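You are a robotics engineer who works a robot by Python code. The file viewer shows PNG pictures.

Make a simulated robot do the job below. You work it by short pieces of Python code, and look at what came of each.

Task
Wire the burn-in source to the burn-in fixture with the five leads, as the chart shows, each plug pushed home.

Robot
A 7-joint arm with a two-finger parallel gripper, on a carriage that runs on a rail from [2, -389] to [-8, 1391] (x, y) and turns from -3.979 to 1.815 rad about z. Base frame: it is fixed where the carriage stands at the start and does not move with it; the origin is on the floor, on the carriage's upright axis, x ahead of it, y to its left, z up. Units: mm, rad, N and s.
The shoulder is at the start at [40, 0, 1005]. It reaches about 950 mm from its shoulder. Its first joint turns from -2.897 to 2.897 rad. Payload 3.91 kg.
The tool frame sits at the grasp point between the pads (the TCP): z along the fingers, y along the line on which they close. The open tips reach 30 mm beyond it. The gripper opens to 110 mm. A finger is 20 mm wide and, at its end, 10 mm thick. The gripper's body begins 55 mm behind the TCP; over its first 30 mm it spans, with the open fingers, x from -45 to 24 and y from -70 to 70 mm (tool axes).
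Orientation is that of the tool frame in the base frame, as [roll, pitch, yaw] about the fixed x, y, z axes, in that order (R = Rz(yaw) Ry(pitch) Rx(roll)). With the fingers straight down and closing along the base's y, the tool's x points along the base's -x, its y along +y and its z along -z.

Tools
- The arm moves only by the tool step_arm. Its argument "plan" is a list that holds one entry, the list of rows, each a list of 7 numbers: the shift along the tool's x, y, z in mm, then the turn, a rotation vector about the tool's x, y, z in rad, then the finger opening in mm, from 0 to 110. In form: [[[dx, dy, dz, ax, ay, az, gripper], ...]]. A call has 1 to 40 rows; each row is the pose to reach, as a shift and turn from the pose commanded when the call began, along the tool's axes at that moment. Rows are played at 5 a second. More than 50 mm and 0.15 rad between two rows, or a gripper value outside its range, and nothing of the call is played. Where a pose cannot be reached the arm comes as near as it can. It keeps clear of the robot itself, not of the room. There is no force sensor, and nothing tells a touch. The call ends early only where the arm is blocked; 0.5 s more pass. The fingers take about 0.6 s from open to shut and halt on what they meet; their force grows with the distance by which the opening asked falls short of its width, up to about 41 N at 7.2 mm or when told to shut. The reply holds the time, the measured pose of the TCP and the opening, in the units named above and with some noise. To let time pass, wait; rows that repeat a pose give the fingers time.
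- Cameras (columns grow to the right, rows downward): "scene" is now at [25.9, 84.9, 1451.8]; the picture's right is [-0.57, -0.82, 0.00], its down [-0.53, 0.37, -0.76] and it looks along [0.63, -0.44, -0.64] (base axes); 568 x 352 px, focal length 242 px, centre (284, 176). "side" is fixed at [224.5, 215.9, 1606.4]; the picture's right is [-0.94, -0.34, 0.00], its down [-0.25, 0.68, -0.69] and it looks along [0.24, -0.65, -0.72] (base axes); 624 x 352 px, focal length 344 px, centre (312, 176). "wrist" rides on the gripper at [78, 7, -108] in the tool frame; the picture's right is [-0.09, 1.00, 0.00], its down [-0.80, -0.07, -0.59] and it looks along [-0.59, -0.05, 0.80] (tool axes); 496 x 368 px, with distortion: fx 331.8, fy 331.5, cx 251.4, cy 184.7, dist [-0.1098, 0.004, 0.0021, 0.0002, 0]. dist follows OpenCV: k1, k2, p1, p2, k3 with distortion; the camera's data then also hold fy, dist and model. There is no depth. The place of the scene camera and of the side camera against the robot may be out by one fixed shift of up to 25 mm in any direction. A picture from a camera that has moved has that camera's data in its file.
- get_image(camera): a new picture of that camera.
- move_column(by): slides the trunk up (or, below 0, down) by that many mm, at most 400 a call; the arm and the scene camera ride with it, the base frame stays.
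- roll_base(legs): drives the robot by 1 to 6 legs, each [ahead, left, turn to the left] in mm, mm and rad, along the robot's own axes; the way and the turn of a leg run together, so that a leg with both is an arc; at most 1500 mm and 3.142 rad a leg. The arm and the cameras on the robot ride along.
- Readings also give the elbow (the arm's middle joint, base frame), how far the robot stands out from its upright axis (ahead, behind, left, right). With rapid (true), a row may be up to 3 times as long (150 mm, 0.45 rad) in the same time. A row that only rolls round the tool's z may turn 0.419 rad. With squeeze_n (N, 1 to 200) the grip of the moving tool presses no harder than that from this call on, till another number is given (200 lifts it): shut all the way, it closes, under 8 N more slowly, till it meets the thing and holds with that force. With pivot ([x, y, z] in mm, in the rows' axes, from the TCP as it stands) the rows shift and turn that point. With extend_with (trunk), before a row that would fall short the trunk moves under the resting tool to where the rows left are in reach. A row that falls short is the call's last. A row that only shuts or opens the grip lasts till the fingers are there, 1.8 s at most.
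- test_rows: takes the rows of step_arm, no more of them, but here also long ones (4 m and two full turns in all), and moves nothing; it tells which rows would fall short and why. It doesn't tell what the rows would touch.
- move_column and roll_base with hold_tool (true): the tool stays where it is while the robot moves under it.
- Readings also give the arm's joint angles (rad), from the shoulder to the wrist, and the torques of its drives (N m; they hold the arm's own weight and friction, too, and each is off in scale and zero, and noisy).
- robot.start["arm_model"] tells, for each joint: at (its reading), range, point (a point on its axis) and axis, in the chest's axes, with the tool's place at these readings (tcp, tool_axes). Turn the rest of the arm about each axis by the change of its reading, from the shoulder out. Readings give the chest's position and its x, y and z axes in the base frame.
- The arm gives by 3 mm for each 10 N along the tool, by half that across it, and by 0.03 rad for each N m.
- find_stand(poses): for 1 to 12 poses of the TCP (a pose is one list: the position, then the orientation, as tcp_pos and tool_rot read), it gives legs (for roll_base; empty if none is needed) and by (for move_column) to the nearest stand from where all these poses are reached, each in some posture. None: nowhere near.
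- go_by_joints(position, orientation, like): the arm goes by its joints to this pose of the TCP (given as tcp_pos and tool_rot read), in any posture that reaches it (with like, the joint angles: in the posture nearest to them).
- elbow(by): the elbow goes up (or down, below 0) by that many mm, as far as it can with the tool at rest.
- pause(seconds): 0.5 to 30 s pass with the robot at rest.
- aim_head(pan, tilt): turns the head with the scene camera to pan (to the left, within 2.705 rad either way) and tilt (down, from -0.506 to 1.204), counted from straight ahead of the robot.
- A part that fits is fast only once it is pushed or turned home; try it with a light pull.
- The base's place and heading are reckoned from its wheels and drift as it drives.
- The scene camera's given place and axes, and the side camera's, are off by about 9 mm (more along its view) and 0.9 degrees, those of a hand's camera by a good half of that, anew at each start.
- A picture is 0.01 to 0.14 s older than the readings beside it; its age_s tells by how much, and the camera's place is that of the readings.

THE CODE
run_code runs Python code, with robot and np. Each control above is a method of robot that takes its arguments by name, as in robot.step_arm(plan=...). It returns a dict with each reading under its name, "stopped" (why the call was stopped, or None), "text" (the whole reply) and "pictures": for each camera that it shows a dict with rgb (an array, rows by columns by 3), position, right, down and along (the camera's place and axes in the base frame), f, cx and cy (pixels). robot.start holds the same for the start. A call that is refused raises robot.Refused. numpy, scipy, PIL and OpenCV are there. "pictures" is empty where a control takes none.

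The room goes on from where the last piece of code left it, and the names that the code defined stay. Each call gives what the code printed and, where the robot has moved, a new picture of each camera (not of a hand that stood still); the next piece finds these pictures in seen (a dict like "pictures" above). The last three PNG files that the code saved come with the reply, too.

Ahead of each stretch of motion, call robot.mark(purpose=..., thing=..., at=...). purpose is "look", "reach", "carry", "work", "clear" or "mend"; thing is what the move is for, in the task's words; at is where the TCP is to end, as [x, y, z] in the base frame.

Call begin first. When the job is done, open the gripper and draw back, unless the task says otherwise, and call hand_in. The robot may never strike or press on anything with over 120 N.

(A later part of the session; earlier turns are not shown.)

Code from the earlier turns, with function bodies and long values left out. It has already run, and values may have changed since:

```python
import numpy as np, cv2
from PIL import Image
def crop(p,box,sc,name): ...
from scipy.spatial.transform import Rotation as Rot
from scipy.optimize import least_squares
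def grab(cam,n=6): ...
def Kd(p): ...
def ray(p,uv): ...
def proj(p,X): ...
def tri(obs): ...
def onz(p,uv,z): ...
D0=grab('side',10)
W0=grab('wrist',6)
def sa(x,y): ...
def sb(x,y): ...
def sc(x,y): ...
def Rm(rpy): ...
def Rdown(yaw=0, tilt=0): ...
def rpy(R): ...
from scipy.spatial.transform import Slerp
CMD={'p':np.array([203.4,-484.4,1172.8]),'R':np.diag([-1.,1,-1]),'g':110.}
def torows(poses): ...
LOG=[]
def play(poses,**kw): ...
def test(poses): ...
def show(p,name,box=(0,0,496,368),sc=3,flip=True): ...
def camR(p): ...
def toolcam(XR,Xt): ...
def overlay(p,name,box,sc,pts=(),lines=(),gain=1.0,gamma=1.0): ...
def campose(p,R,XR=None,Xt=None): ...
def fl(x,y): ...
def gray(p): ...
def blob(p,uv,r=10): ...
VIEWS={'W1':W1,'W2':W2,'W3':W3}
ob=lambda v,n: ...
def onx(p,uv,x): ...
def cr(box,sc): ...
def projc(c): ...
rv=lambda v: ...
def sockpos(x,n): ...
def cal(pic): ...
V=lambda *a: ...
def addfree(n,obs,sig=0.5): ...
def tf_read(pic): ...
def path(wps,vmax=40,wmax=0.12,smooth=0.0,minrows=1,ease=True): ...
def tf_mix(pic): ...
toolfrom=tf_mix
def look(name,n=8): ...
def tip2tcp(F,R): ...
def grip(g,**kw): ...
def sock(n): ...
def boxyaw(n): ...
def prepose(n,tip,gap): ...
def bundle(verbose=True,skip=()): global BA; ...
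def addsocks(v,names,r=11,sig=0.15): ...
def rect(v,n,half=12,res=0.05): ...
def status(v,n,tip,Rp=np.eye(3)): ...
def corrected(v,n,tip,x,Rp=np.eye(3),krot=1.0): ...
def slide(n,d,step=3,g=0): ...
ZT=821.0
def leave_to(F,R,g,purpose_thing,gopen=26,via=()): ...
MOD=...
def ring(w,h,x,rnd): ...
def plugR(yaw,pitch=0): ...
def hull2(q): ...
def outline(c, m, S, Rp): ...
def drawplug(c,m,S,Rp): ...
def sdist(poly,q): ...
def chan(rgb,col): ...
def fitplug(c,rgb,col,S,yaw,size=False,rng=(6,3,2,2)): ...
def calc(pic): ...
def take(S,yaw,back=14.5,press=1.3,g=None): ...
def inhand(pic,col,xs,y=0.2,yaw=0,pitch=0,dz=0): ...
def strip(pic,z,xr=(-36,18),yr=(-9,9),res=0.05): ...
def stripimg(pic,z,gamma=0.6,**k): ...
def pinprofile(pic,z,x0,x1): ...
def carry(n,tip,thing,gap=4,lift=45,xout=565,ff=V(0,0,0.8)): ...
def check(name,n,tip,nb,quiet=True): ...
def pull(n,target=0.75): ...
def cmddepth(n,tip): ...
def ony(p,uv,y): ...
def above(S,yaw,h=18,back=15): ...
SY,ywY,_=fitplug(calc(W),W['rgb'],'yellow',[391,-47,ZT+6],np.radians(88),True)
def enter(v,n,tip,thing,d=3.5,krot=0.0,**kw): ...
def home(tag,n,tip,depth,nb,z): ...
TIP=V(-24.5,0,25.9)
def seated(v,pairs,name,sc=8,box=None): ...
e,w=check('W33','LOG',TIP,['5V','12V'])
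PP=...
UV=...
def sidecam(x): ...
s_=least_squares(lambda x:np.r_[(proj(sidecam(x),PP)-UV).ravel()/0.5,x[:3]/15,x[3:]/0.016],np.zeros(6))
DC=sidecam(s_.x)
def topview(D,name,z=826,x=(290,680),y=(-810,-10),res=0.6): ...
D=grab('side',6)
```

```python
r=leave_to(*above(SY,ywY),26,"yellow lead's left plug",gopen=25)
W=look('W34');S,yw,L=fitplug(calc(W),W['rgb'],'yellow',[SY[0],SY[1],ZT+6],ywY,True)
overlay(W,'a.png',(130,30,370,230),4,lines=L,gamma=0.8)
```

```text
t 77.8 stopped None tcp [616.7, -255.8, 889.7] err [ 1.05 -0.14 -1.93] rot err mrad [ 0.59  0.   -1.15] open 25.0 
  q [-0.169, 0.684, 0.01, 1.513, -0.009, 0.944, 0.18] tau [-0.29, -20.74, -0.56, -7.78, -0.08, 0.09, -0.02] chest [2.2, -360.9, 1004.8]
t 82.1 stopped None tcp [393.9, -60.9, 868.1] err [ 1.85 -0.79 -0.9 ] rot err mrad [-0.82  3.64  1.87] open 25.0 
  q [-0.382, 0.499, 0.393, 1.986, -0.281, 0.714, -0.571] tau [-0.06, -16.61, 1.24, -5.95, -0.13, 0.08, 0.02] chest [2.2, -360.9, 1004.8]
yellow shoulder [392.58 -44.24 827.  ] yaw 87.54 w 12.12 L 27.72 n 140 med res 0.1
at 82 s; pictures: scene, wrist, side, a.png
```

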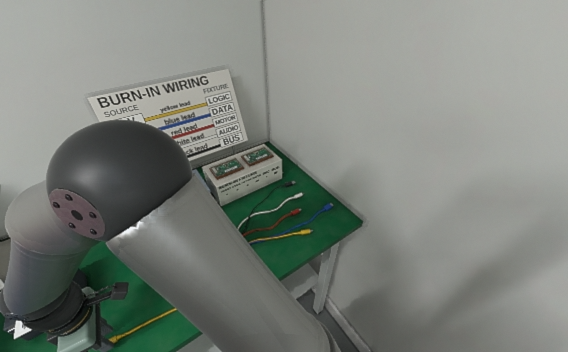

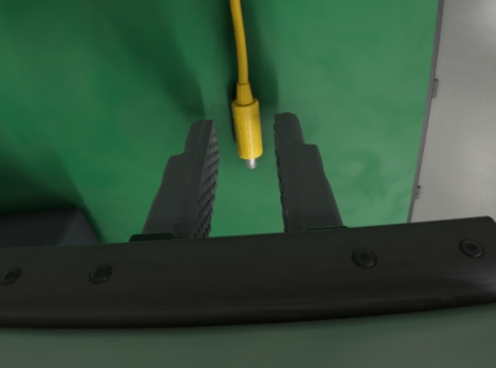

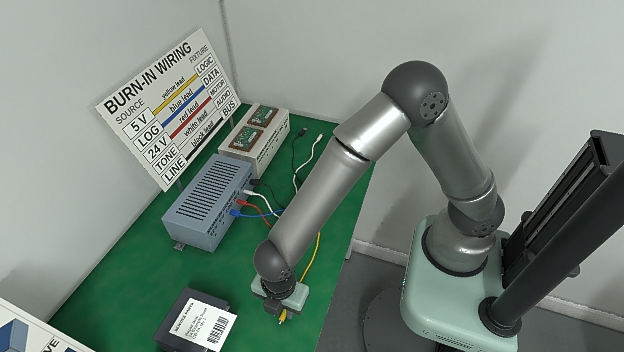

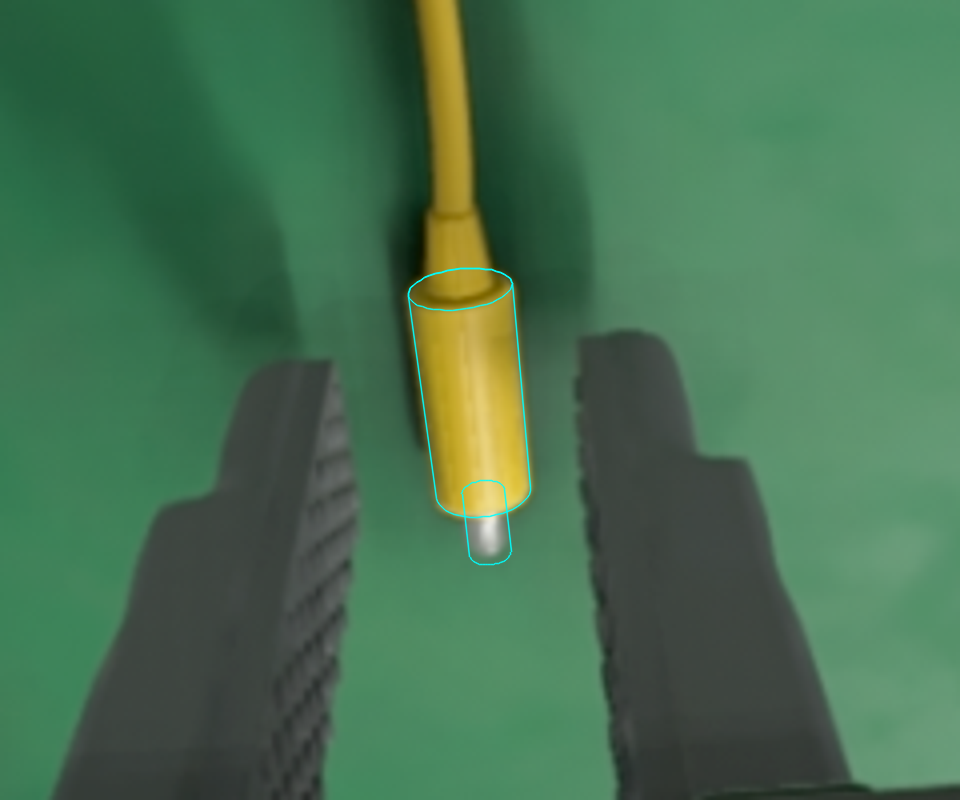

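```python
r=take(S,yw,back=15)
W=look('W35');L,TIP=inhand(W,'yellow',-15,y=0)
pinprofile(W,24,-23.5,-21)
a=overlay(W,None,(215,95,285,203),10,lines=L)
Image.fromarray(np.hstack([a,stripimg(W,24),stripimg(VIEWS['W23'],24)])).save('a.png')
```

```text
t 82.9 stopped None tcp [393.2, -59.5, 849.3] err [ 1.26 -0.28 -0.4 ] rot err mrad [-1.83  3.68 -5.26] open 25.0 
  q [-0.4, 0.532, 0.375, 1.991, -0.302, 0.677, -0.552] tau [-1.22, -15.8, 1.3, -6.17, -0.09, -0.43, 0.01] chest [2.0, -361.2, 1004.9]
t 83.4 stopped None tcp [392.9, -59.8, 849.7] err [ 0.96 -0.58  0.  ] rot err mrad [ 4.89 -2.8   0.74] open 11.0 
  q [-0.394, 0.527, 0.379, 2.002, -0.304, 0.661, -0.559] tau [-0.35, -14.48, 1.42, -5.6, 0.06, -0.09, -0.03] chest [2.0, -361.0, 1004.8]
3.8 [51. 81. 59.] 25.6
3.4 [58. 93. 68.] 30.2
3.0 [ 72. 105.  80.] 29.0
2.6 [ 91. 116.  95.] 23.4
2.2 [113. 130. 113.] 17.4
1.8 [135. 147. 134.] 12.4
1.4 [161. 168. 158.] 8.6
1.0 [164. 168. 160.] 6.2
0.6 [157. 160. 153.] 5.5
0.2 [151. 155. 147.] 5.3
-0.2 [141. 144. 137.] 5.6
-0.6 [120. 125. 117.] 6.1
-1.0 [ 99. 106.  96.] 7.9
-1.4 [90. 99. 88.] 10.5
-1.8 [ 85. 101.  86.] 14.7
-2.2 [ 79. 103.  84.] 21.1
-2.6 [ 67. 100.  76.] 28.2
-3.0 [54. 95. 68.] 34.3
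-3.4 [50. 96. 66.] 38.3
-3.8 [48. 98. 66.] 40.9
at 83 s; pictures: scene, wrist, side, a.png
```

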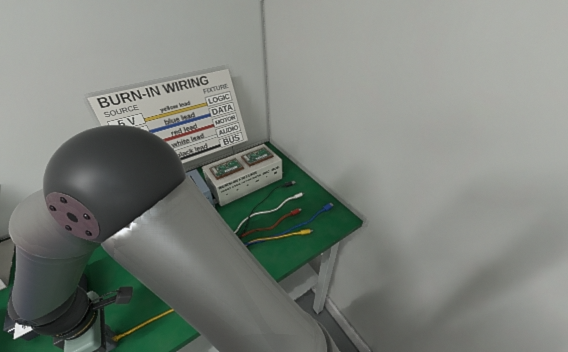

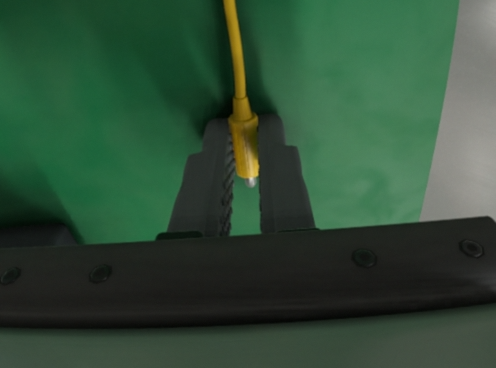

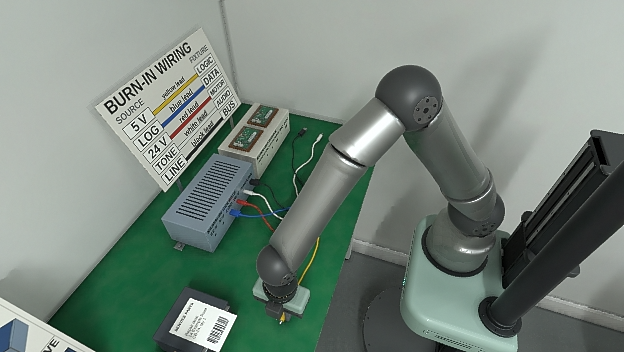

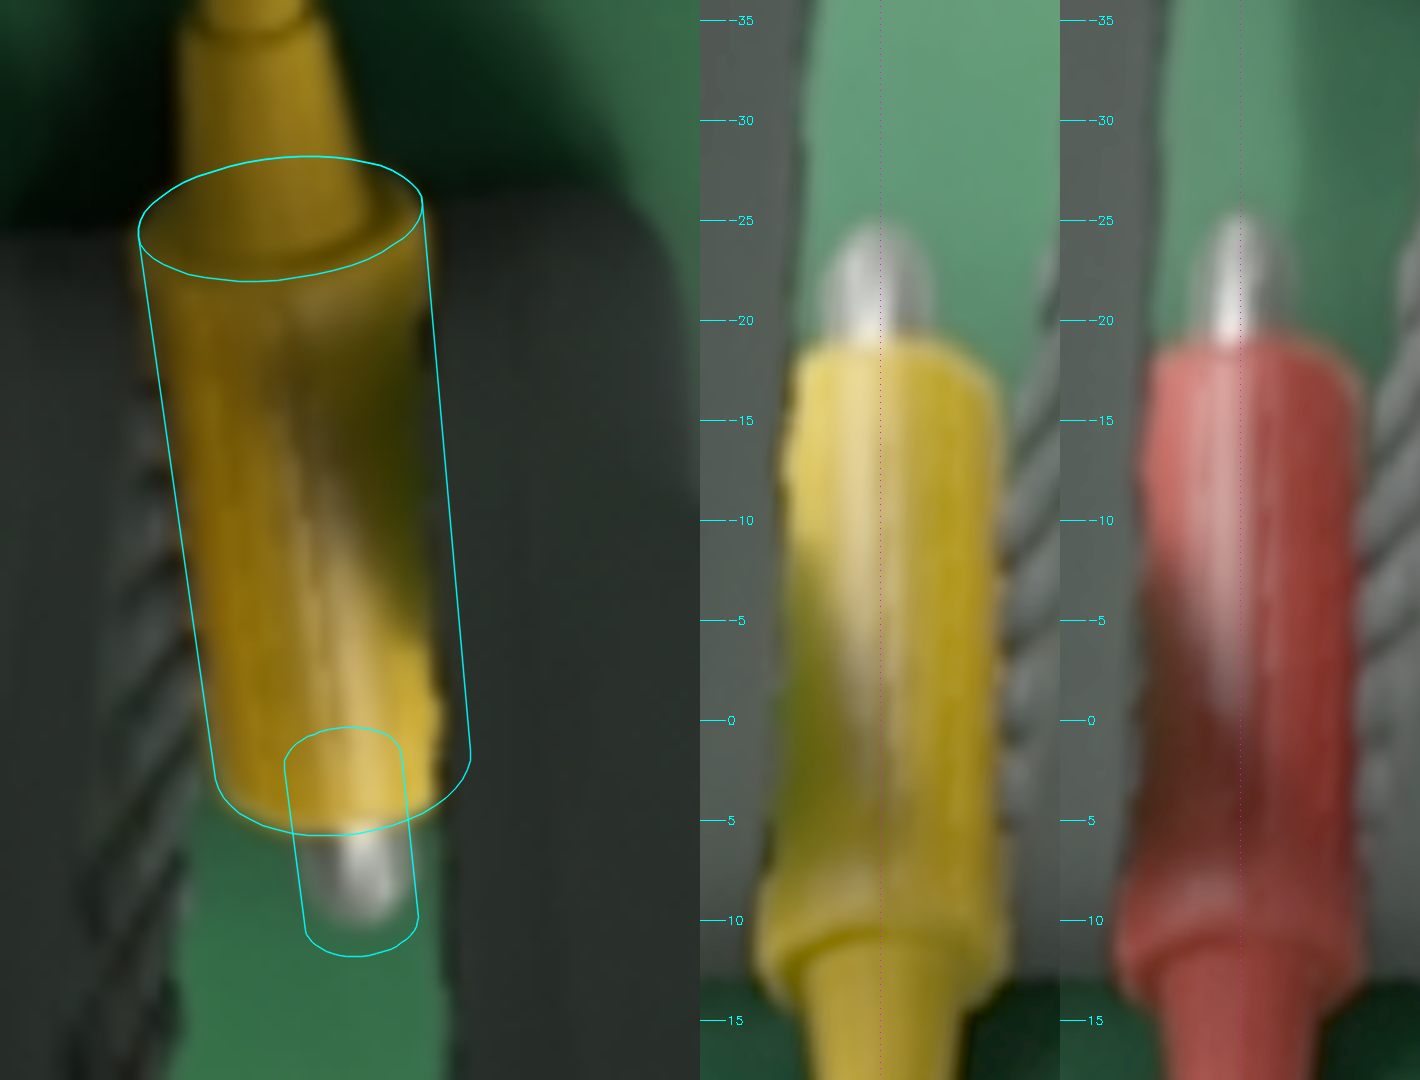

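```python
TIP=V(-24.7,0.0,24.0)
r=carry('5V',TIP,"yellow lead's plug to 5 V",ff=V(0,-0.3,0.9))
look('W36');addsocks('W36',['5V'],r=8);addsocks('W36',['12V'],r=10);bundle();status('W36','5V',TIP)
W=VIEWS['W36'];show(W,'a.png',sc=2);Image.fromarray(np.hstack([stripimg(VIEWS['W35'],24),stripimg(W,24)])).save('b.png')
```

```text
t 88.1 stopped None tcp [603.8, -215.0, 889.5] err [-0.57  0.67 -0.33] rot err mrad [1.55 6.01 0.38] open 11.0 
  q [-0.239, 0.681, 0.014, 1.522, -0.007, 0.942, 0.251] tau [-0.42, -21.26, -0.69, -7.26, -0.12, -0.09, 0.07] chest [2.2, -360.9, 1004.8]
   5V [251.61 193.3 ] [1.4  0.07] 69.7
   12V [333.22 187.3 ] [1.5  0.05] 71.8
cost 66.9 dof 212 Xt [  72.14    8.69 -103.97] +- [0.48 0.18 0.41] rot [-2.89 -8.17  0.87] gap 0.83
src [ 633.52 -275.13  864.9 ] 7.2 fix [ 635.7  -555.06  864.92] 8.8 pitch 40.003 0.04
W36 [ 0.03 -0.65 -0.16] [-0.08  0.02 -0.11] [('5V', (0.0, -0.0)), ('12V', (-0.02, 0.0))]
tip-socket (in,left,up) [-3.87 -0.1  -0.06] rot mrad [0.97 4.67 0.75]
at 88 s; pictures: scene, wrist, side, a.png, b.png
```

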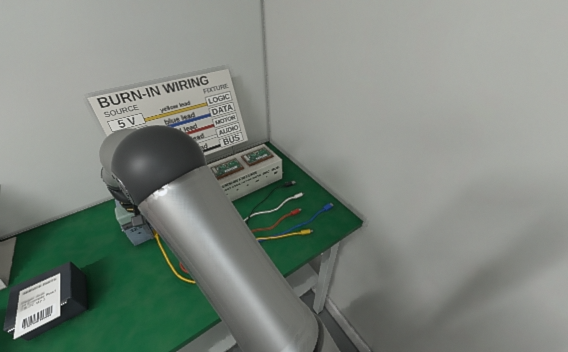

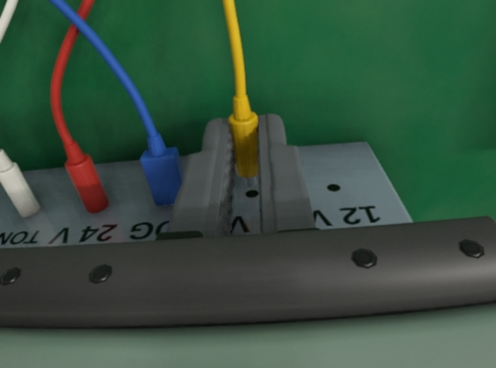

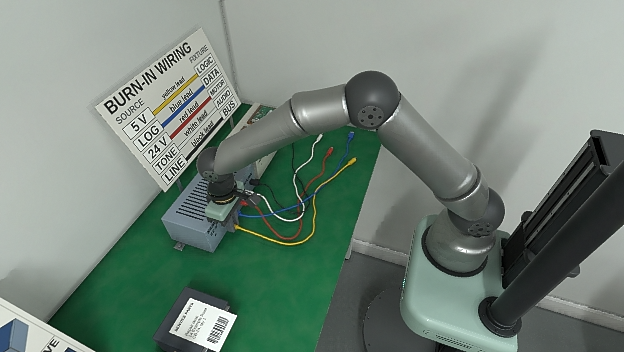

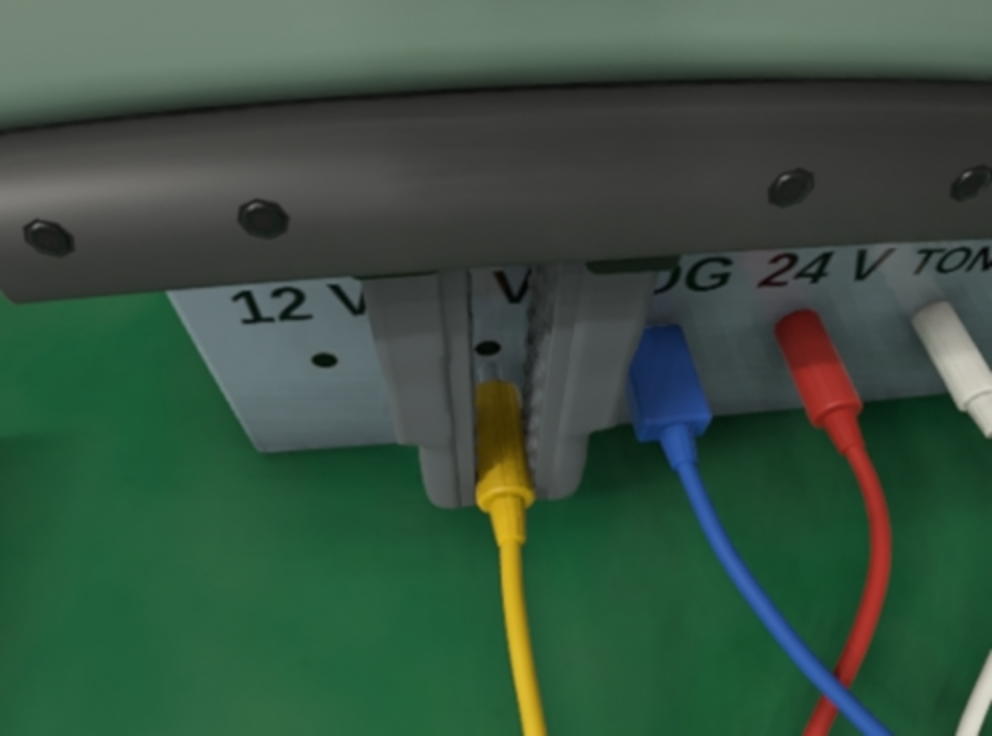

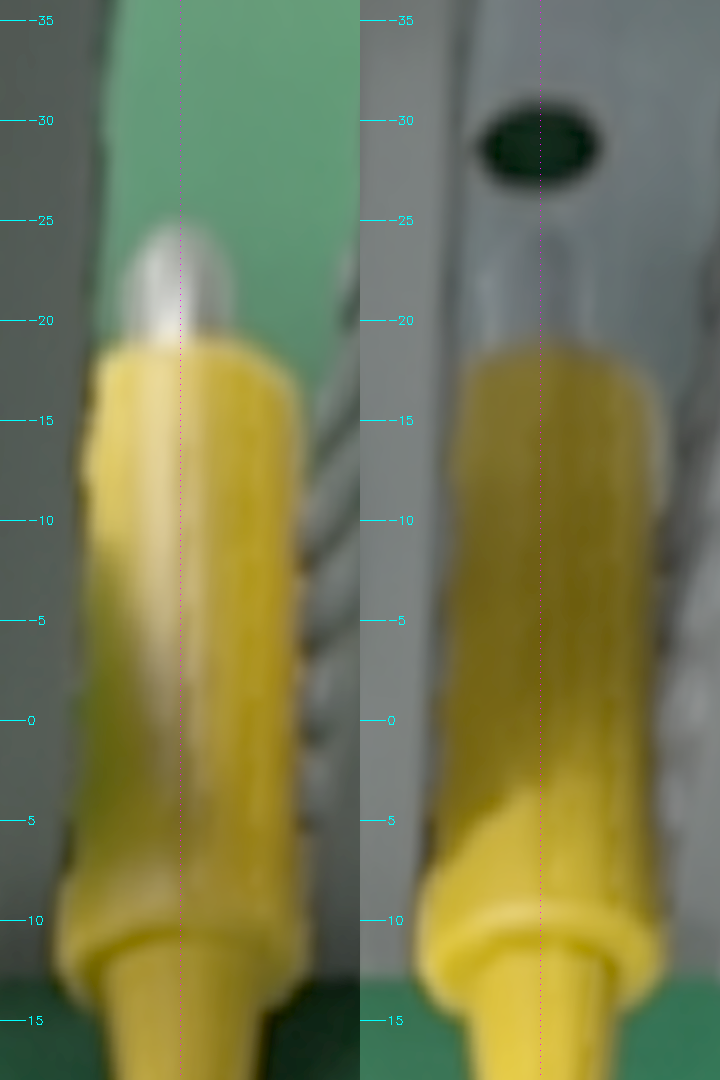

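```python
def onaxis(e): 
    d=e[0]+e[2]*0.68;print('   depth with the plug on the axis',round(d,2));return d
def push(v,n,tip,depth,over,thing,krot=0.0):
    p1,R=corrected(v,n,tip,-1.8,krot=krot);Rb=rv([0,0,boxyaw(n)])
    robot.mark(purpose="work",thing=thing,at=list(p1+Rb@V(depth+1.8,0,0)))
    tot=depth+over-(Rb.T@(p1+R@tip-sock(n)))[0];k=int(np.ceil((tot-4)/2.8))
    ds=[0,2,4]+list(np.linspace(4,tot,k+1)[1:])
    return play([(p1+Rb@V(d,0,0),R,0) for d in ds])
def finish(tag,n,tip,depth,nb,z):
    e,w=check(tag+'h',n,tip,nb);d=onaxis(e);ims=[stripimg(VIEWS[tag+'h'],z)]
    if d>depth-0.5 and LOG[-1]['joint torques'][5]<-2.3:
        slide(n,d-2.2-cmddepth(n,tip),3);e2,w=check(tag+'p',n,tip,nb);onaxis(e2);ims.append(stripimg(VIEWS[tag+'p'],z))
    else: print('NO PULL YET')
    Image.fromarray(np.hstack(ims)).save('b.png')
print([round(onaxis(status(k,'24V',V(-24.8,-0.25,24))[0]),2) for k in('redLh','redLp')])
r=push('W36','5V',TIP,9.8,5.5,"yellow lead's plug into 5 V")
finish('yelL','5V',TIP,9.8,['12V'],24)
D=grab('side',6);topview(D,'a.png')
```

```text
tip-socket (in,left,up) [ 9.93 -0.18  0.27] rot mrad [ 0.4  12.34  2.24]
   depth with the plug on the axis 10.11
tip-socket (in,left,up) [ 9.89 -0.21  0.47] rot mrad [ 0.99 -2.22  2.7 ]
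   depth with the plug on the axis 10.21
[np.float64(10.11), np.float64(10.21)]
tip-socket (in,left,up) [-3.87 -0.1  -0.06] rot mrad [0.97 4.67 0.75]
t 90.0 stopped None tcp [618.3, -215.0, 890.2] err [-5.39  0.43  0.31] rot err mrad [-2.7  18.98 -2.59] open 10.8 
  q [-0.232, 0.724, 0.014, 1.443, -0.005, 0.995, 0.244] tau [0.88, -21.16, -1.56, -13.32, -0.35, -3.92, -0.09] chest [2.0, -362.4, 1005.5]
   res '12V', (0.0, 0.0))]
tip-socket (in,left,up) [ 9.57 -0.05  0.79] rot mrad [-2.53 18.86 -1.01]
   depth with the plug on the axis 10.1
t 90.9 stopped None tcp [617.9, -215.1, 889.9] err [1.61 0.38 0.01] rot err mrad [ 1.59  0.01 -2.62] open 10.8 
  q [-0.234, 0.709, 0.012, 1.47, -0.007, 0.962, 0.246] tau [-0.58, -20.38, -0.44, -5.69, -0.06, 0.89, 0.03] chest [2.4, -359.4, 1006.1]
   res '12V', (0.0, -0.0))]
tip-socket (in,left,up) [ 9.45 -0.09  1.02] rot mrad [ 0.84 -0.06 -1.23]
   depth with the plug on the axis 10.15
at 91 s; pictures: scene, wrist, side, b.png, a.png
```

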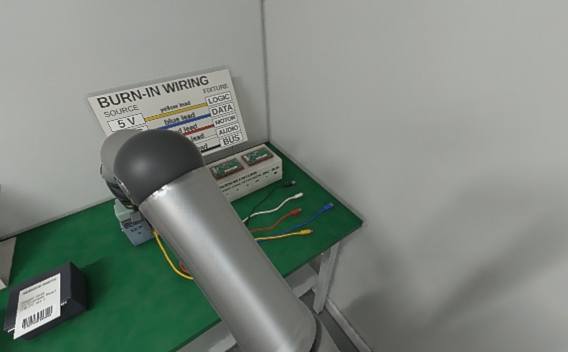

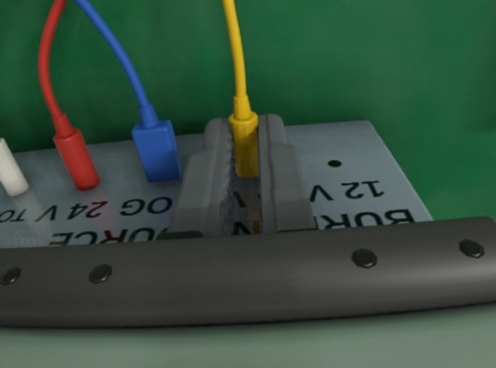

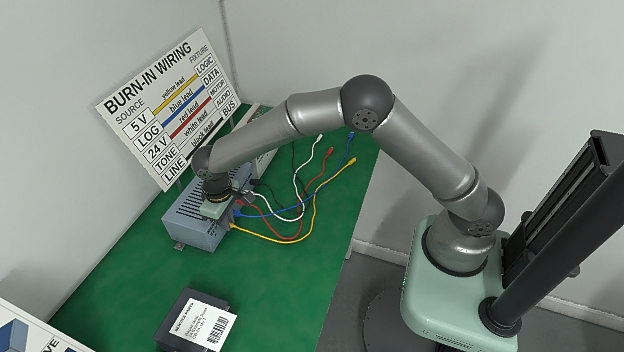

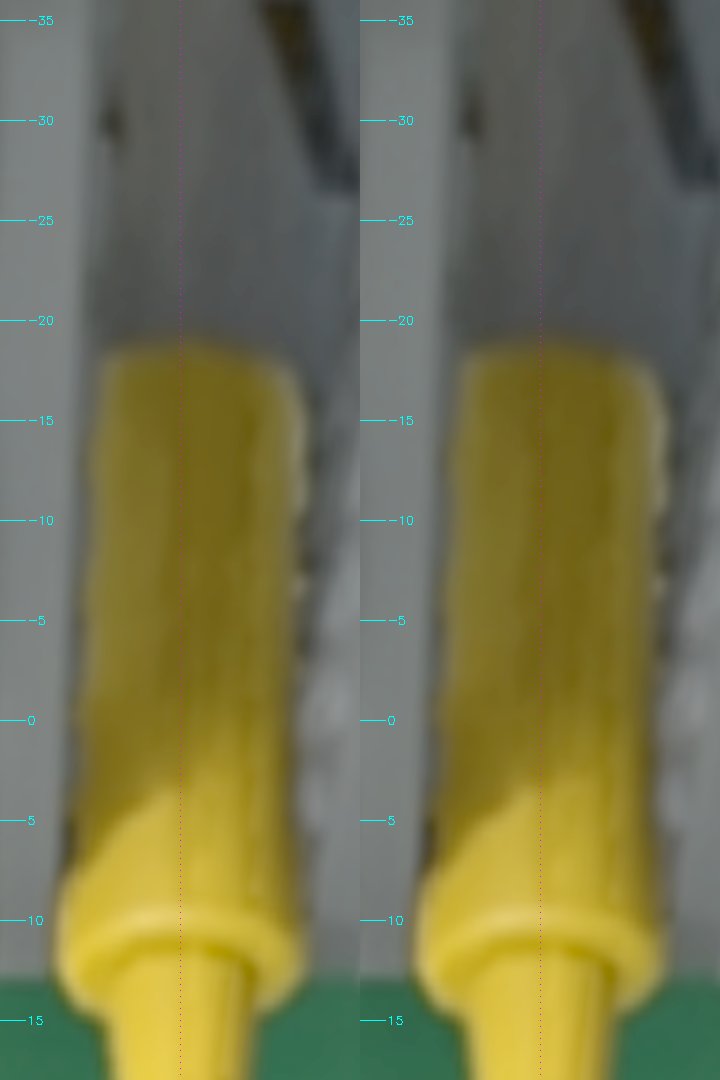

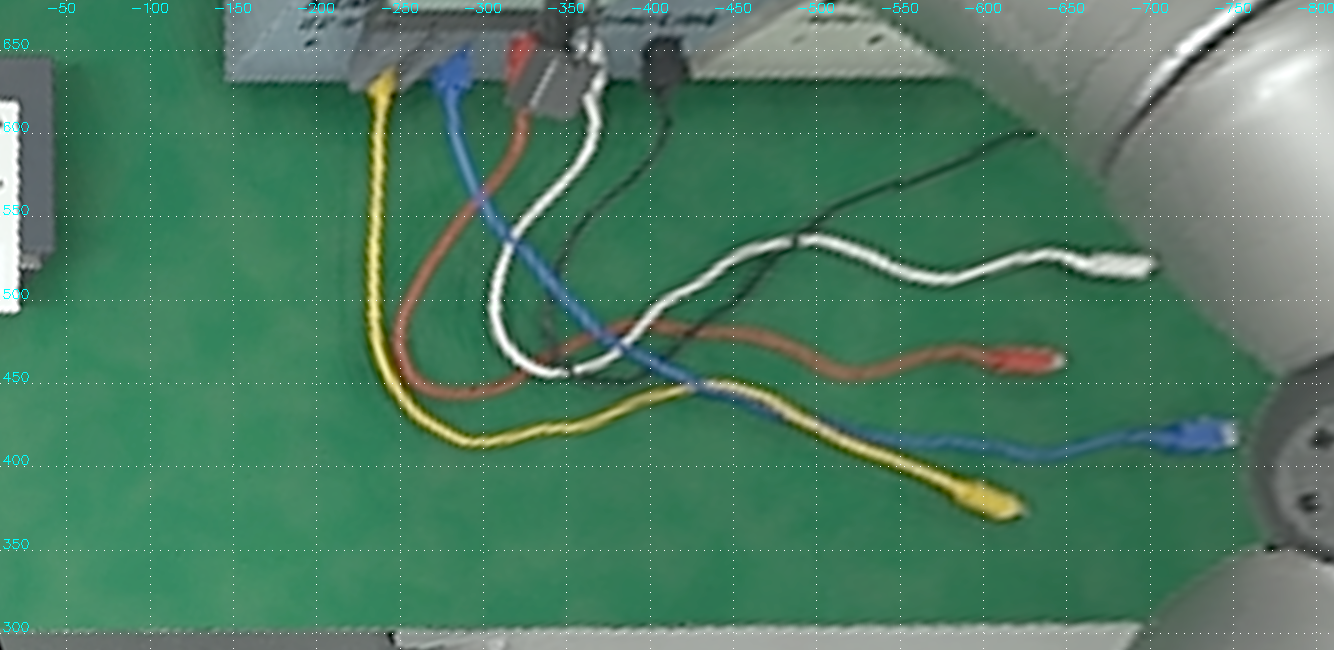

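```python
c0=campose(*toolfrom(W0),BA['XR'],BA['Xt'])
SW,ywW,L=fitplug(c0,W0['rgb'],'white',[520,-692,ZT+5.5],np.radians(-90),False,rng=(4,3,2))
SR,ywR,L=fitplug(c0,W0['rgb'],'red',[464,-637,ZT+6],np.radians(-90),False,rng=(4,3,2))
F_,R_=above(SW,ywW,h=22)
print(robot.test_rows(plan=[torows([(CMD['p']+V(-25,0,45),CMD['R'],26),(tip2tcp(F_,R_)+V(0,0,30),R_,26),(tip2tcp(F_,R_)-V(0,0,24),R_,26)])])['text'])
r=leave_to(F_,R_,26,"white lead's right plug",gopen=23)
W=look('W37');S,yw,L=fitplug(calc(W),W['rgb'],'white',[SW[0],SW[1],ZT+5.5],ywW,True)
overlay(W,'a.png',(0,0,496,260),3,lines=L,gamma=0.8)
```

```text
white shoulder [ 520.43 -691.76  826.5 ] yaw -93.14 w 11.0 L 27.5 n 29 med res 0.07
red shoulder [ 463.23 -635.93  827.  ] yaw -92.57 w 12.0 L 27.8 n 39 med res 0.01
every row is in reach
t 91.5 stopped None tcp [616.0, -215.2, 889.2] err [-0.29  0.28 -0.69] rot err mrad [ 1.61 -1.99  0.39] open 22.7 
  q [-0.234, 0.707, 0.012, 1.478, -0.007, 0.955, 0.246] tau [-0.3, -21.17, -0.38, -8.07, -0.05, 0.09, 0.0] chest [2.2, -359.4, 1006.1]
t 95.9 stopped None tcp [519.9, -676.6, 871.1] err [-1.35  0.19 -1.9 ] rot err mrad [ 3.03  0.42 -2.  ] open 25.6 
  q [0.312, 0.724, -0.405, 1.569, 0.333, 0.92, 0.801] tau [-0.41, -20.72, -3.17, -6.85, -0.05, -0.11, -0.02] chest [2.2, -359.4, 1006.1]
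white shoulder [ 520.09 -691.62  826.5 ] yaw -93.78 w 11.14 L 26.96 n 120 med res 0.09
at 96 s; pictures: scene, wrist, side, a.png
```

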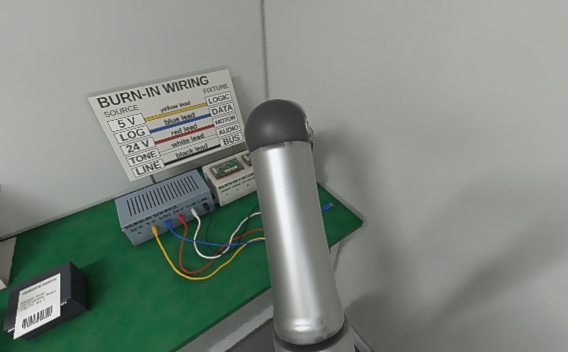

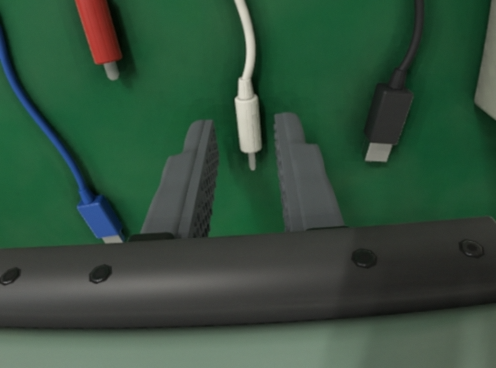

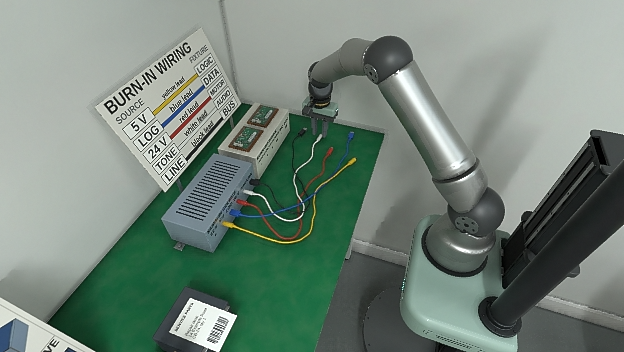

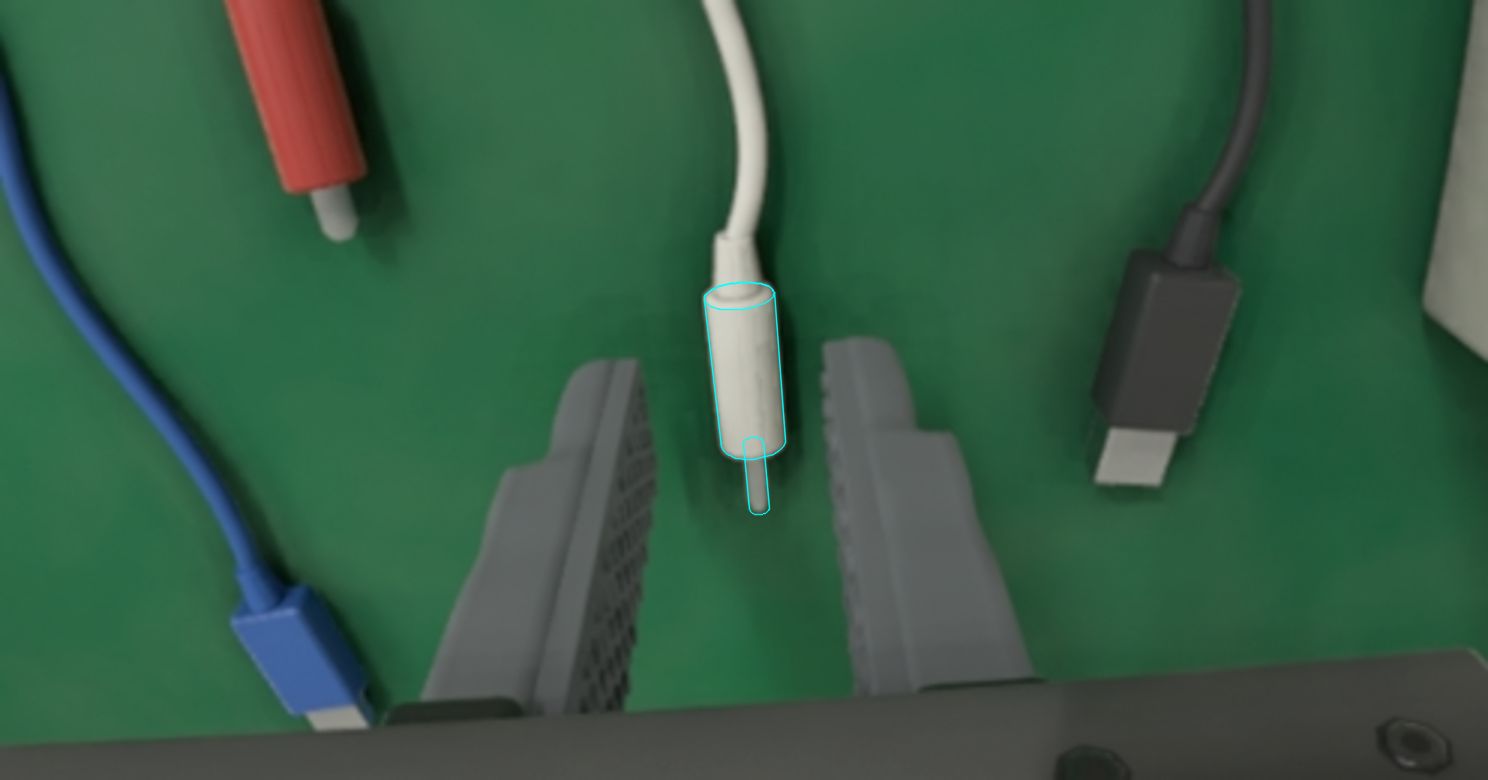

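```python
c=calc(W);f3=cr((0,0),3)
kk=[onz(c,f3(*q),ZT+11) for q in((1145,270),(1240,280),(1110,428),(1192,435))];print('black',kk)
SK=(kk[2]+kk[3])/2;d=SK-(kk[0]+kk[1])/2;ywK=np.arctan2(d[1],d[0]);print(SK,np.degrees(ywK))
kk=[onz(c,f3(*q),ZT+8) for q in((232,624),(297,608),(290,714),(352,704))];print('blue',kk)
SB=(kk[2]+kk[3])/2;d=SB-(kk[0]+kk[1])/2;ywB=np.arctan2(d[1],d[0]);print(SB,np.degrees(ywB))
print('fix corner',onz(c,f3(1424,305),ZT+1),'red',onz(c,f3(325,178),ZT+6))
r=take(S,yw,back=15)
W=look('W38');L,TIP=inhand(W,'white',-15,y=0)
pinprofile(W,24.5,-27,-22)
a=overlay(W,None,(215,95,285,203),10,lines=L)
Image.fromarray(np.hstack([a,stripimg(W,24.5),stripimg(VIEWS['W16'],24.5)])).save('a.png')
```

```text
black [array([ 584.22, -666.82,  832.  ]), array([ 599.43, -670.21,  832.  ]), array([ 580.19, -694.23,  832.  ]), array([ 594.47, -697.51,  832.  ])]
[ 587.33 -695.87  832.  ] -99.33547880036637
blue [array([ 410.61, -715.47,  829.  ]), array([ 426.09, -713.48,  829.  ]), array([ 411.59, -741.46,  829.  ]), array([ 426.72, -740.37,  829.  ])]
[ 419.15 -740.91  829.  ] -88.25605772125357
fix corner [ 638.03 -682.8   822.  ] red [ 463.45 -635.79  827.  ]
t 96.8 stopped None tcp [519.3, -678.2, 850.1] err [-1.77 -1.55  0.4 ] rot err mrad [ 0.89 -1.66 -0.9 ] open 25.8 
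  q [0.319, 0.757, -0.394, 1.576, 0.349, 0.88, 0.801] tau [-1.06, -19.39, -2.2, -5.38, 0.06, 0.27, -0.02] chest [2.1, -359.4, 1006.2]
t 97.4 stopped None tcp [520.8, -677.0, 849.6] err [-0.27 -0.35 -0.1 ] rot err mrad [ 0.89 -1.66 -0.9 ] open 9.1 
  q [0.318, 0.757, -0.394, 1.576, 0.349, 0.878, 0.801] tau [-0.55, -18.61, -2.26, -6.15, 0.07, -0.12, 0.01] chest [2.0, -359.3, 1006.2]
3.8 [77. 83. 82.] 3.4
3.4 [76. 82. 80.] 4.2
3.0 [69. 77. 73.] 6.0
2.6 [54. 65. 59.] 8.7
2.2 [39. 51. 42.] 11.2
1.8 [51. 63. 52.] 11.5
1.4 [82. 91. 80.] 10.2
1.0 [100. 107.  96.] 8.5
0.6 [101. 106.  96.] 7.2
0.2 [ 99. 102.  94.] 5.8
-0.2 [ 98. 101.  92.] 5.5
-0.6 [ 98. 100.  92.] 5.5
-1.0 [100. 103.  94.] 5.8
-1.4 [101. 106.  96.] 7.7
-1.8 [84. 94. 82.] 11.1
-2.2 [49. 66. 51.] 15.5
-2.6 [25. 48. 30.] 20.1
-3.0 [18. 45. 26.] 23.3
-3.4 [17. 47. 27.] 24.7
-3.8 [17. 47. 27.] 25.3
at 97 s; pictures: scene, wrist, side, a.png
```

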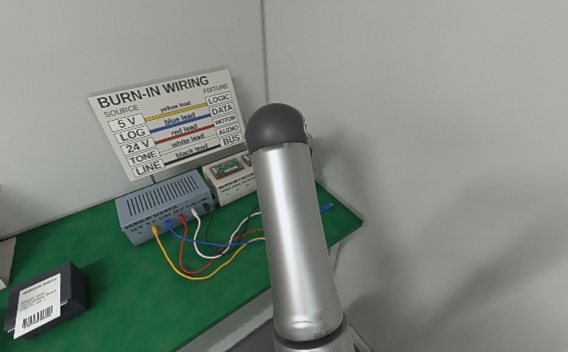

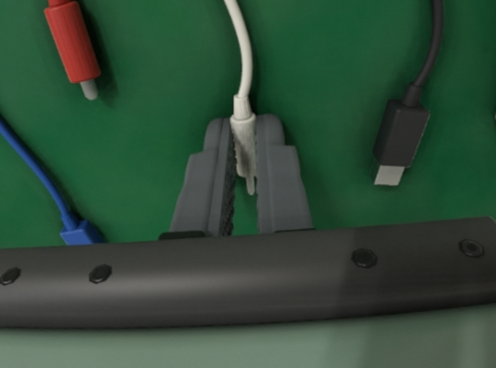

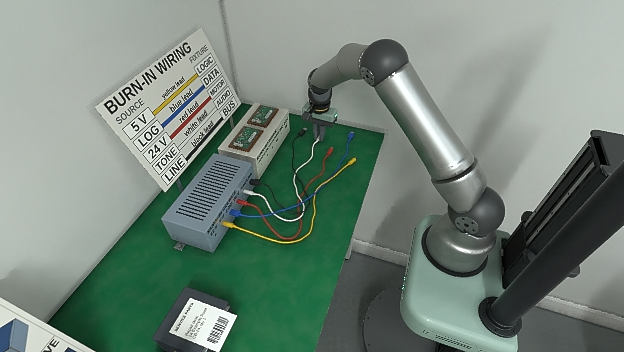

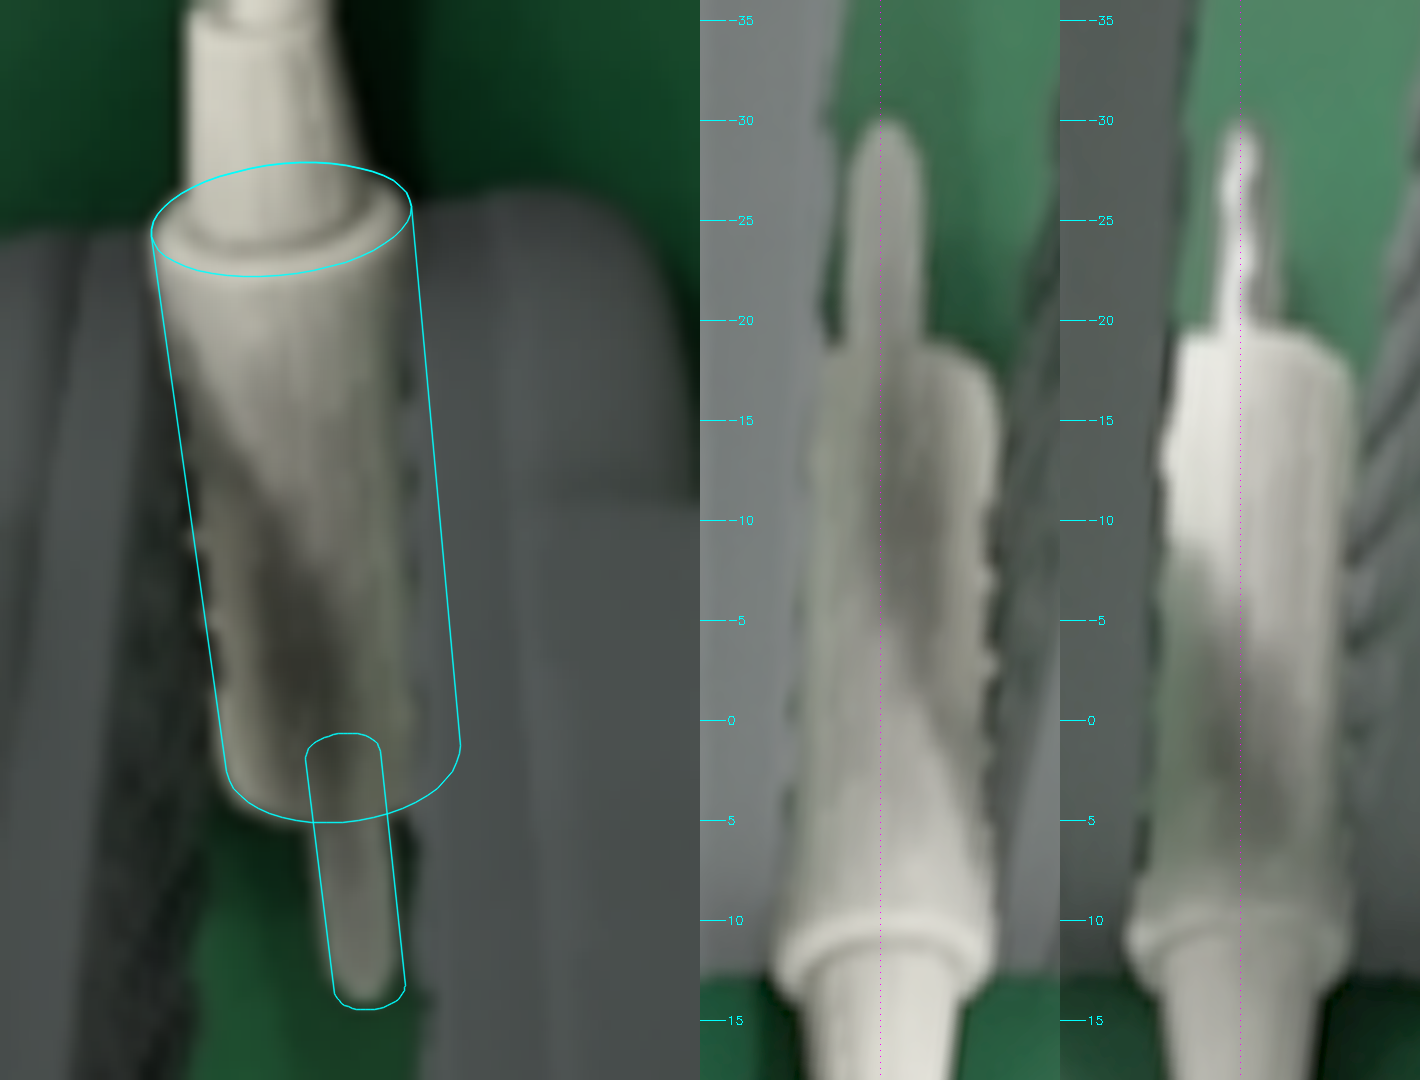

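```python
def carry2(n,tip,thing,vias,gap=4,ff=V(0,0,0.9)):
    p,R=prepose(n,tip,gap);p=p+ff;p0=CMD['p'];R0=CMD['R'];sl=Slerp([0,1],Rot.from_matrix(np.array([R0,R])))
    robot.mark(purpose="carry",thing=thing,at=list(p))
    wp=[(p0+V(0,0,25),R0,0,18)]+[(V(*v[:3]),sl(v[3]).as_matrix(),0) for v in vias]+[(p-V(22,0,0),R,0,22),(p,R,0,8)]
    return play(path(wp,smooth=1.0))
TIP=V(-29.5,-0.25,24.5)
r=carry2('AUDIO',TIP,"white lead's plug to AUDIO",[(490,-620,912,0.5),(480,-510,915,0.95),(525,-458,905,1)])
e,w=check('W39','AUDIO',TIP,['LOGIC','MOTOR'],False)
W=VIEWS['W39'];show(W,'a.png',sc=2);Image.fromarray(np.hstack([stripimg(VIEWS['W38'],24.5),stripimg(W,24.5)])).save('b.png')
D=grab('side',6);topview(D,'c.png')
```

```text
t 102.7 stopped None tcp [600.9, -454.6, 889.3] err [-0.41  0.51 -1.03] rot err mrad [ 0.57  3.   -3.19] open 9.1 
  q [0.162, 0.649, -0.012, 1.58, 0.009, 0.913, -0.18] tau [-0.92, -20.64, -0.64, -6.94, -0.06, 0.13, 0.03] chest [2.2, -359.4, 1006.1]
   LOGIC [171.73 205.62] [-1.83  0.04] 63.7
   MOTOR [ 98.87 210.69] [-1.24 -0.13] 73.2
cost 71.1 dof 220 Xt [  72.16    8.71 -103.99] +- [0.48 0.17 0.41] rot [-2.74 -8.19  0.85] gap 0.83
src [ 633.55 -275.16  864.86] 7.4 fix [ 635.76 -555.18  864.87] 8.8 pitch 40.012 0.039
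W39 [-0.3   0.99  0.45] [-0.48 -0.04  0.17] [('LOGIC', (0.1, -0.05)), ('MOTOR', (-0.09, 0.05))]

tip-socket (in,left,up) [-3.79  1.06  0.17] rot mrad [-1.    1.56 -2.07]
at 103 s; pictures: scene, wrist, side, a.png, b.png, c.png
```

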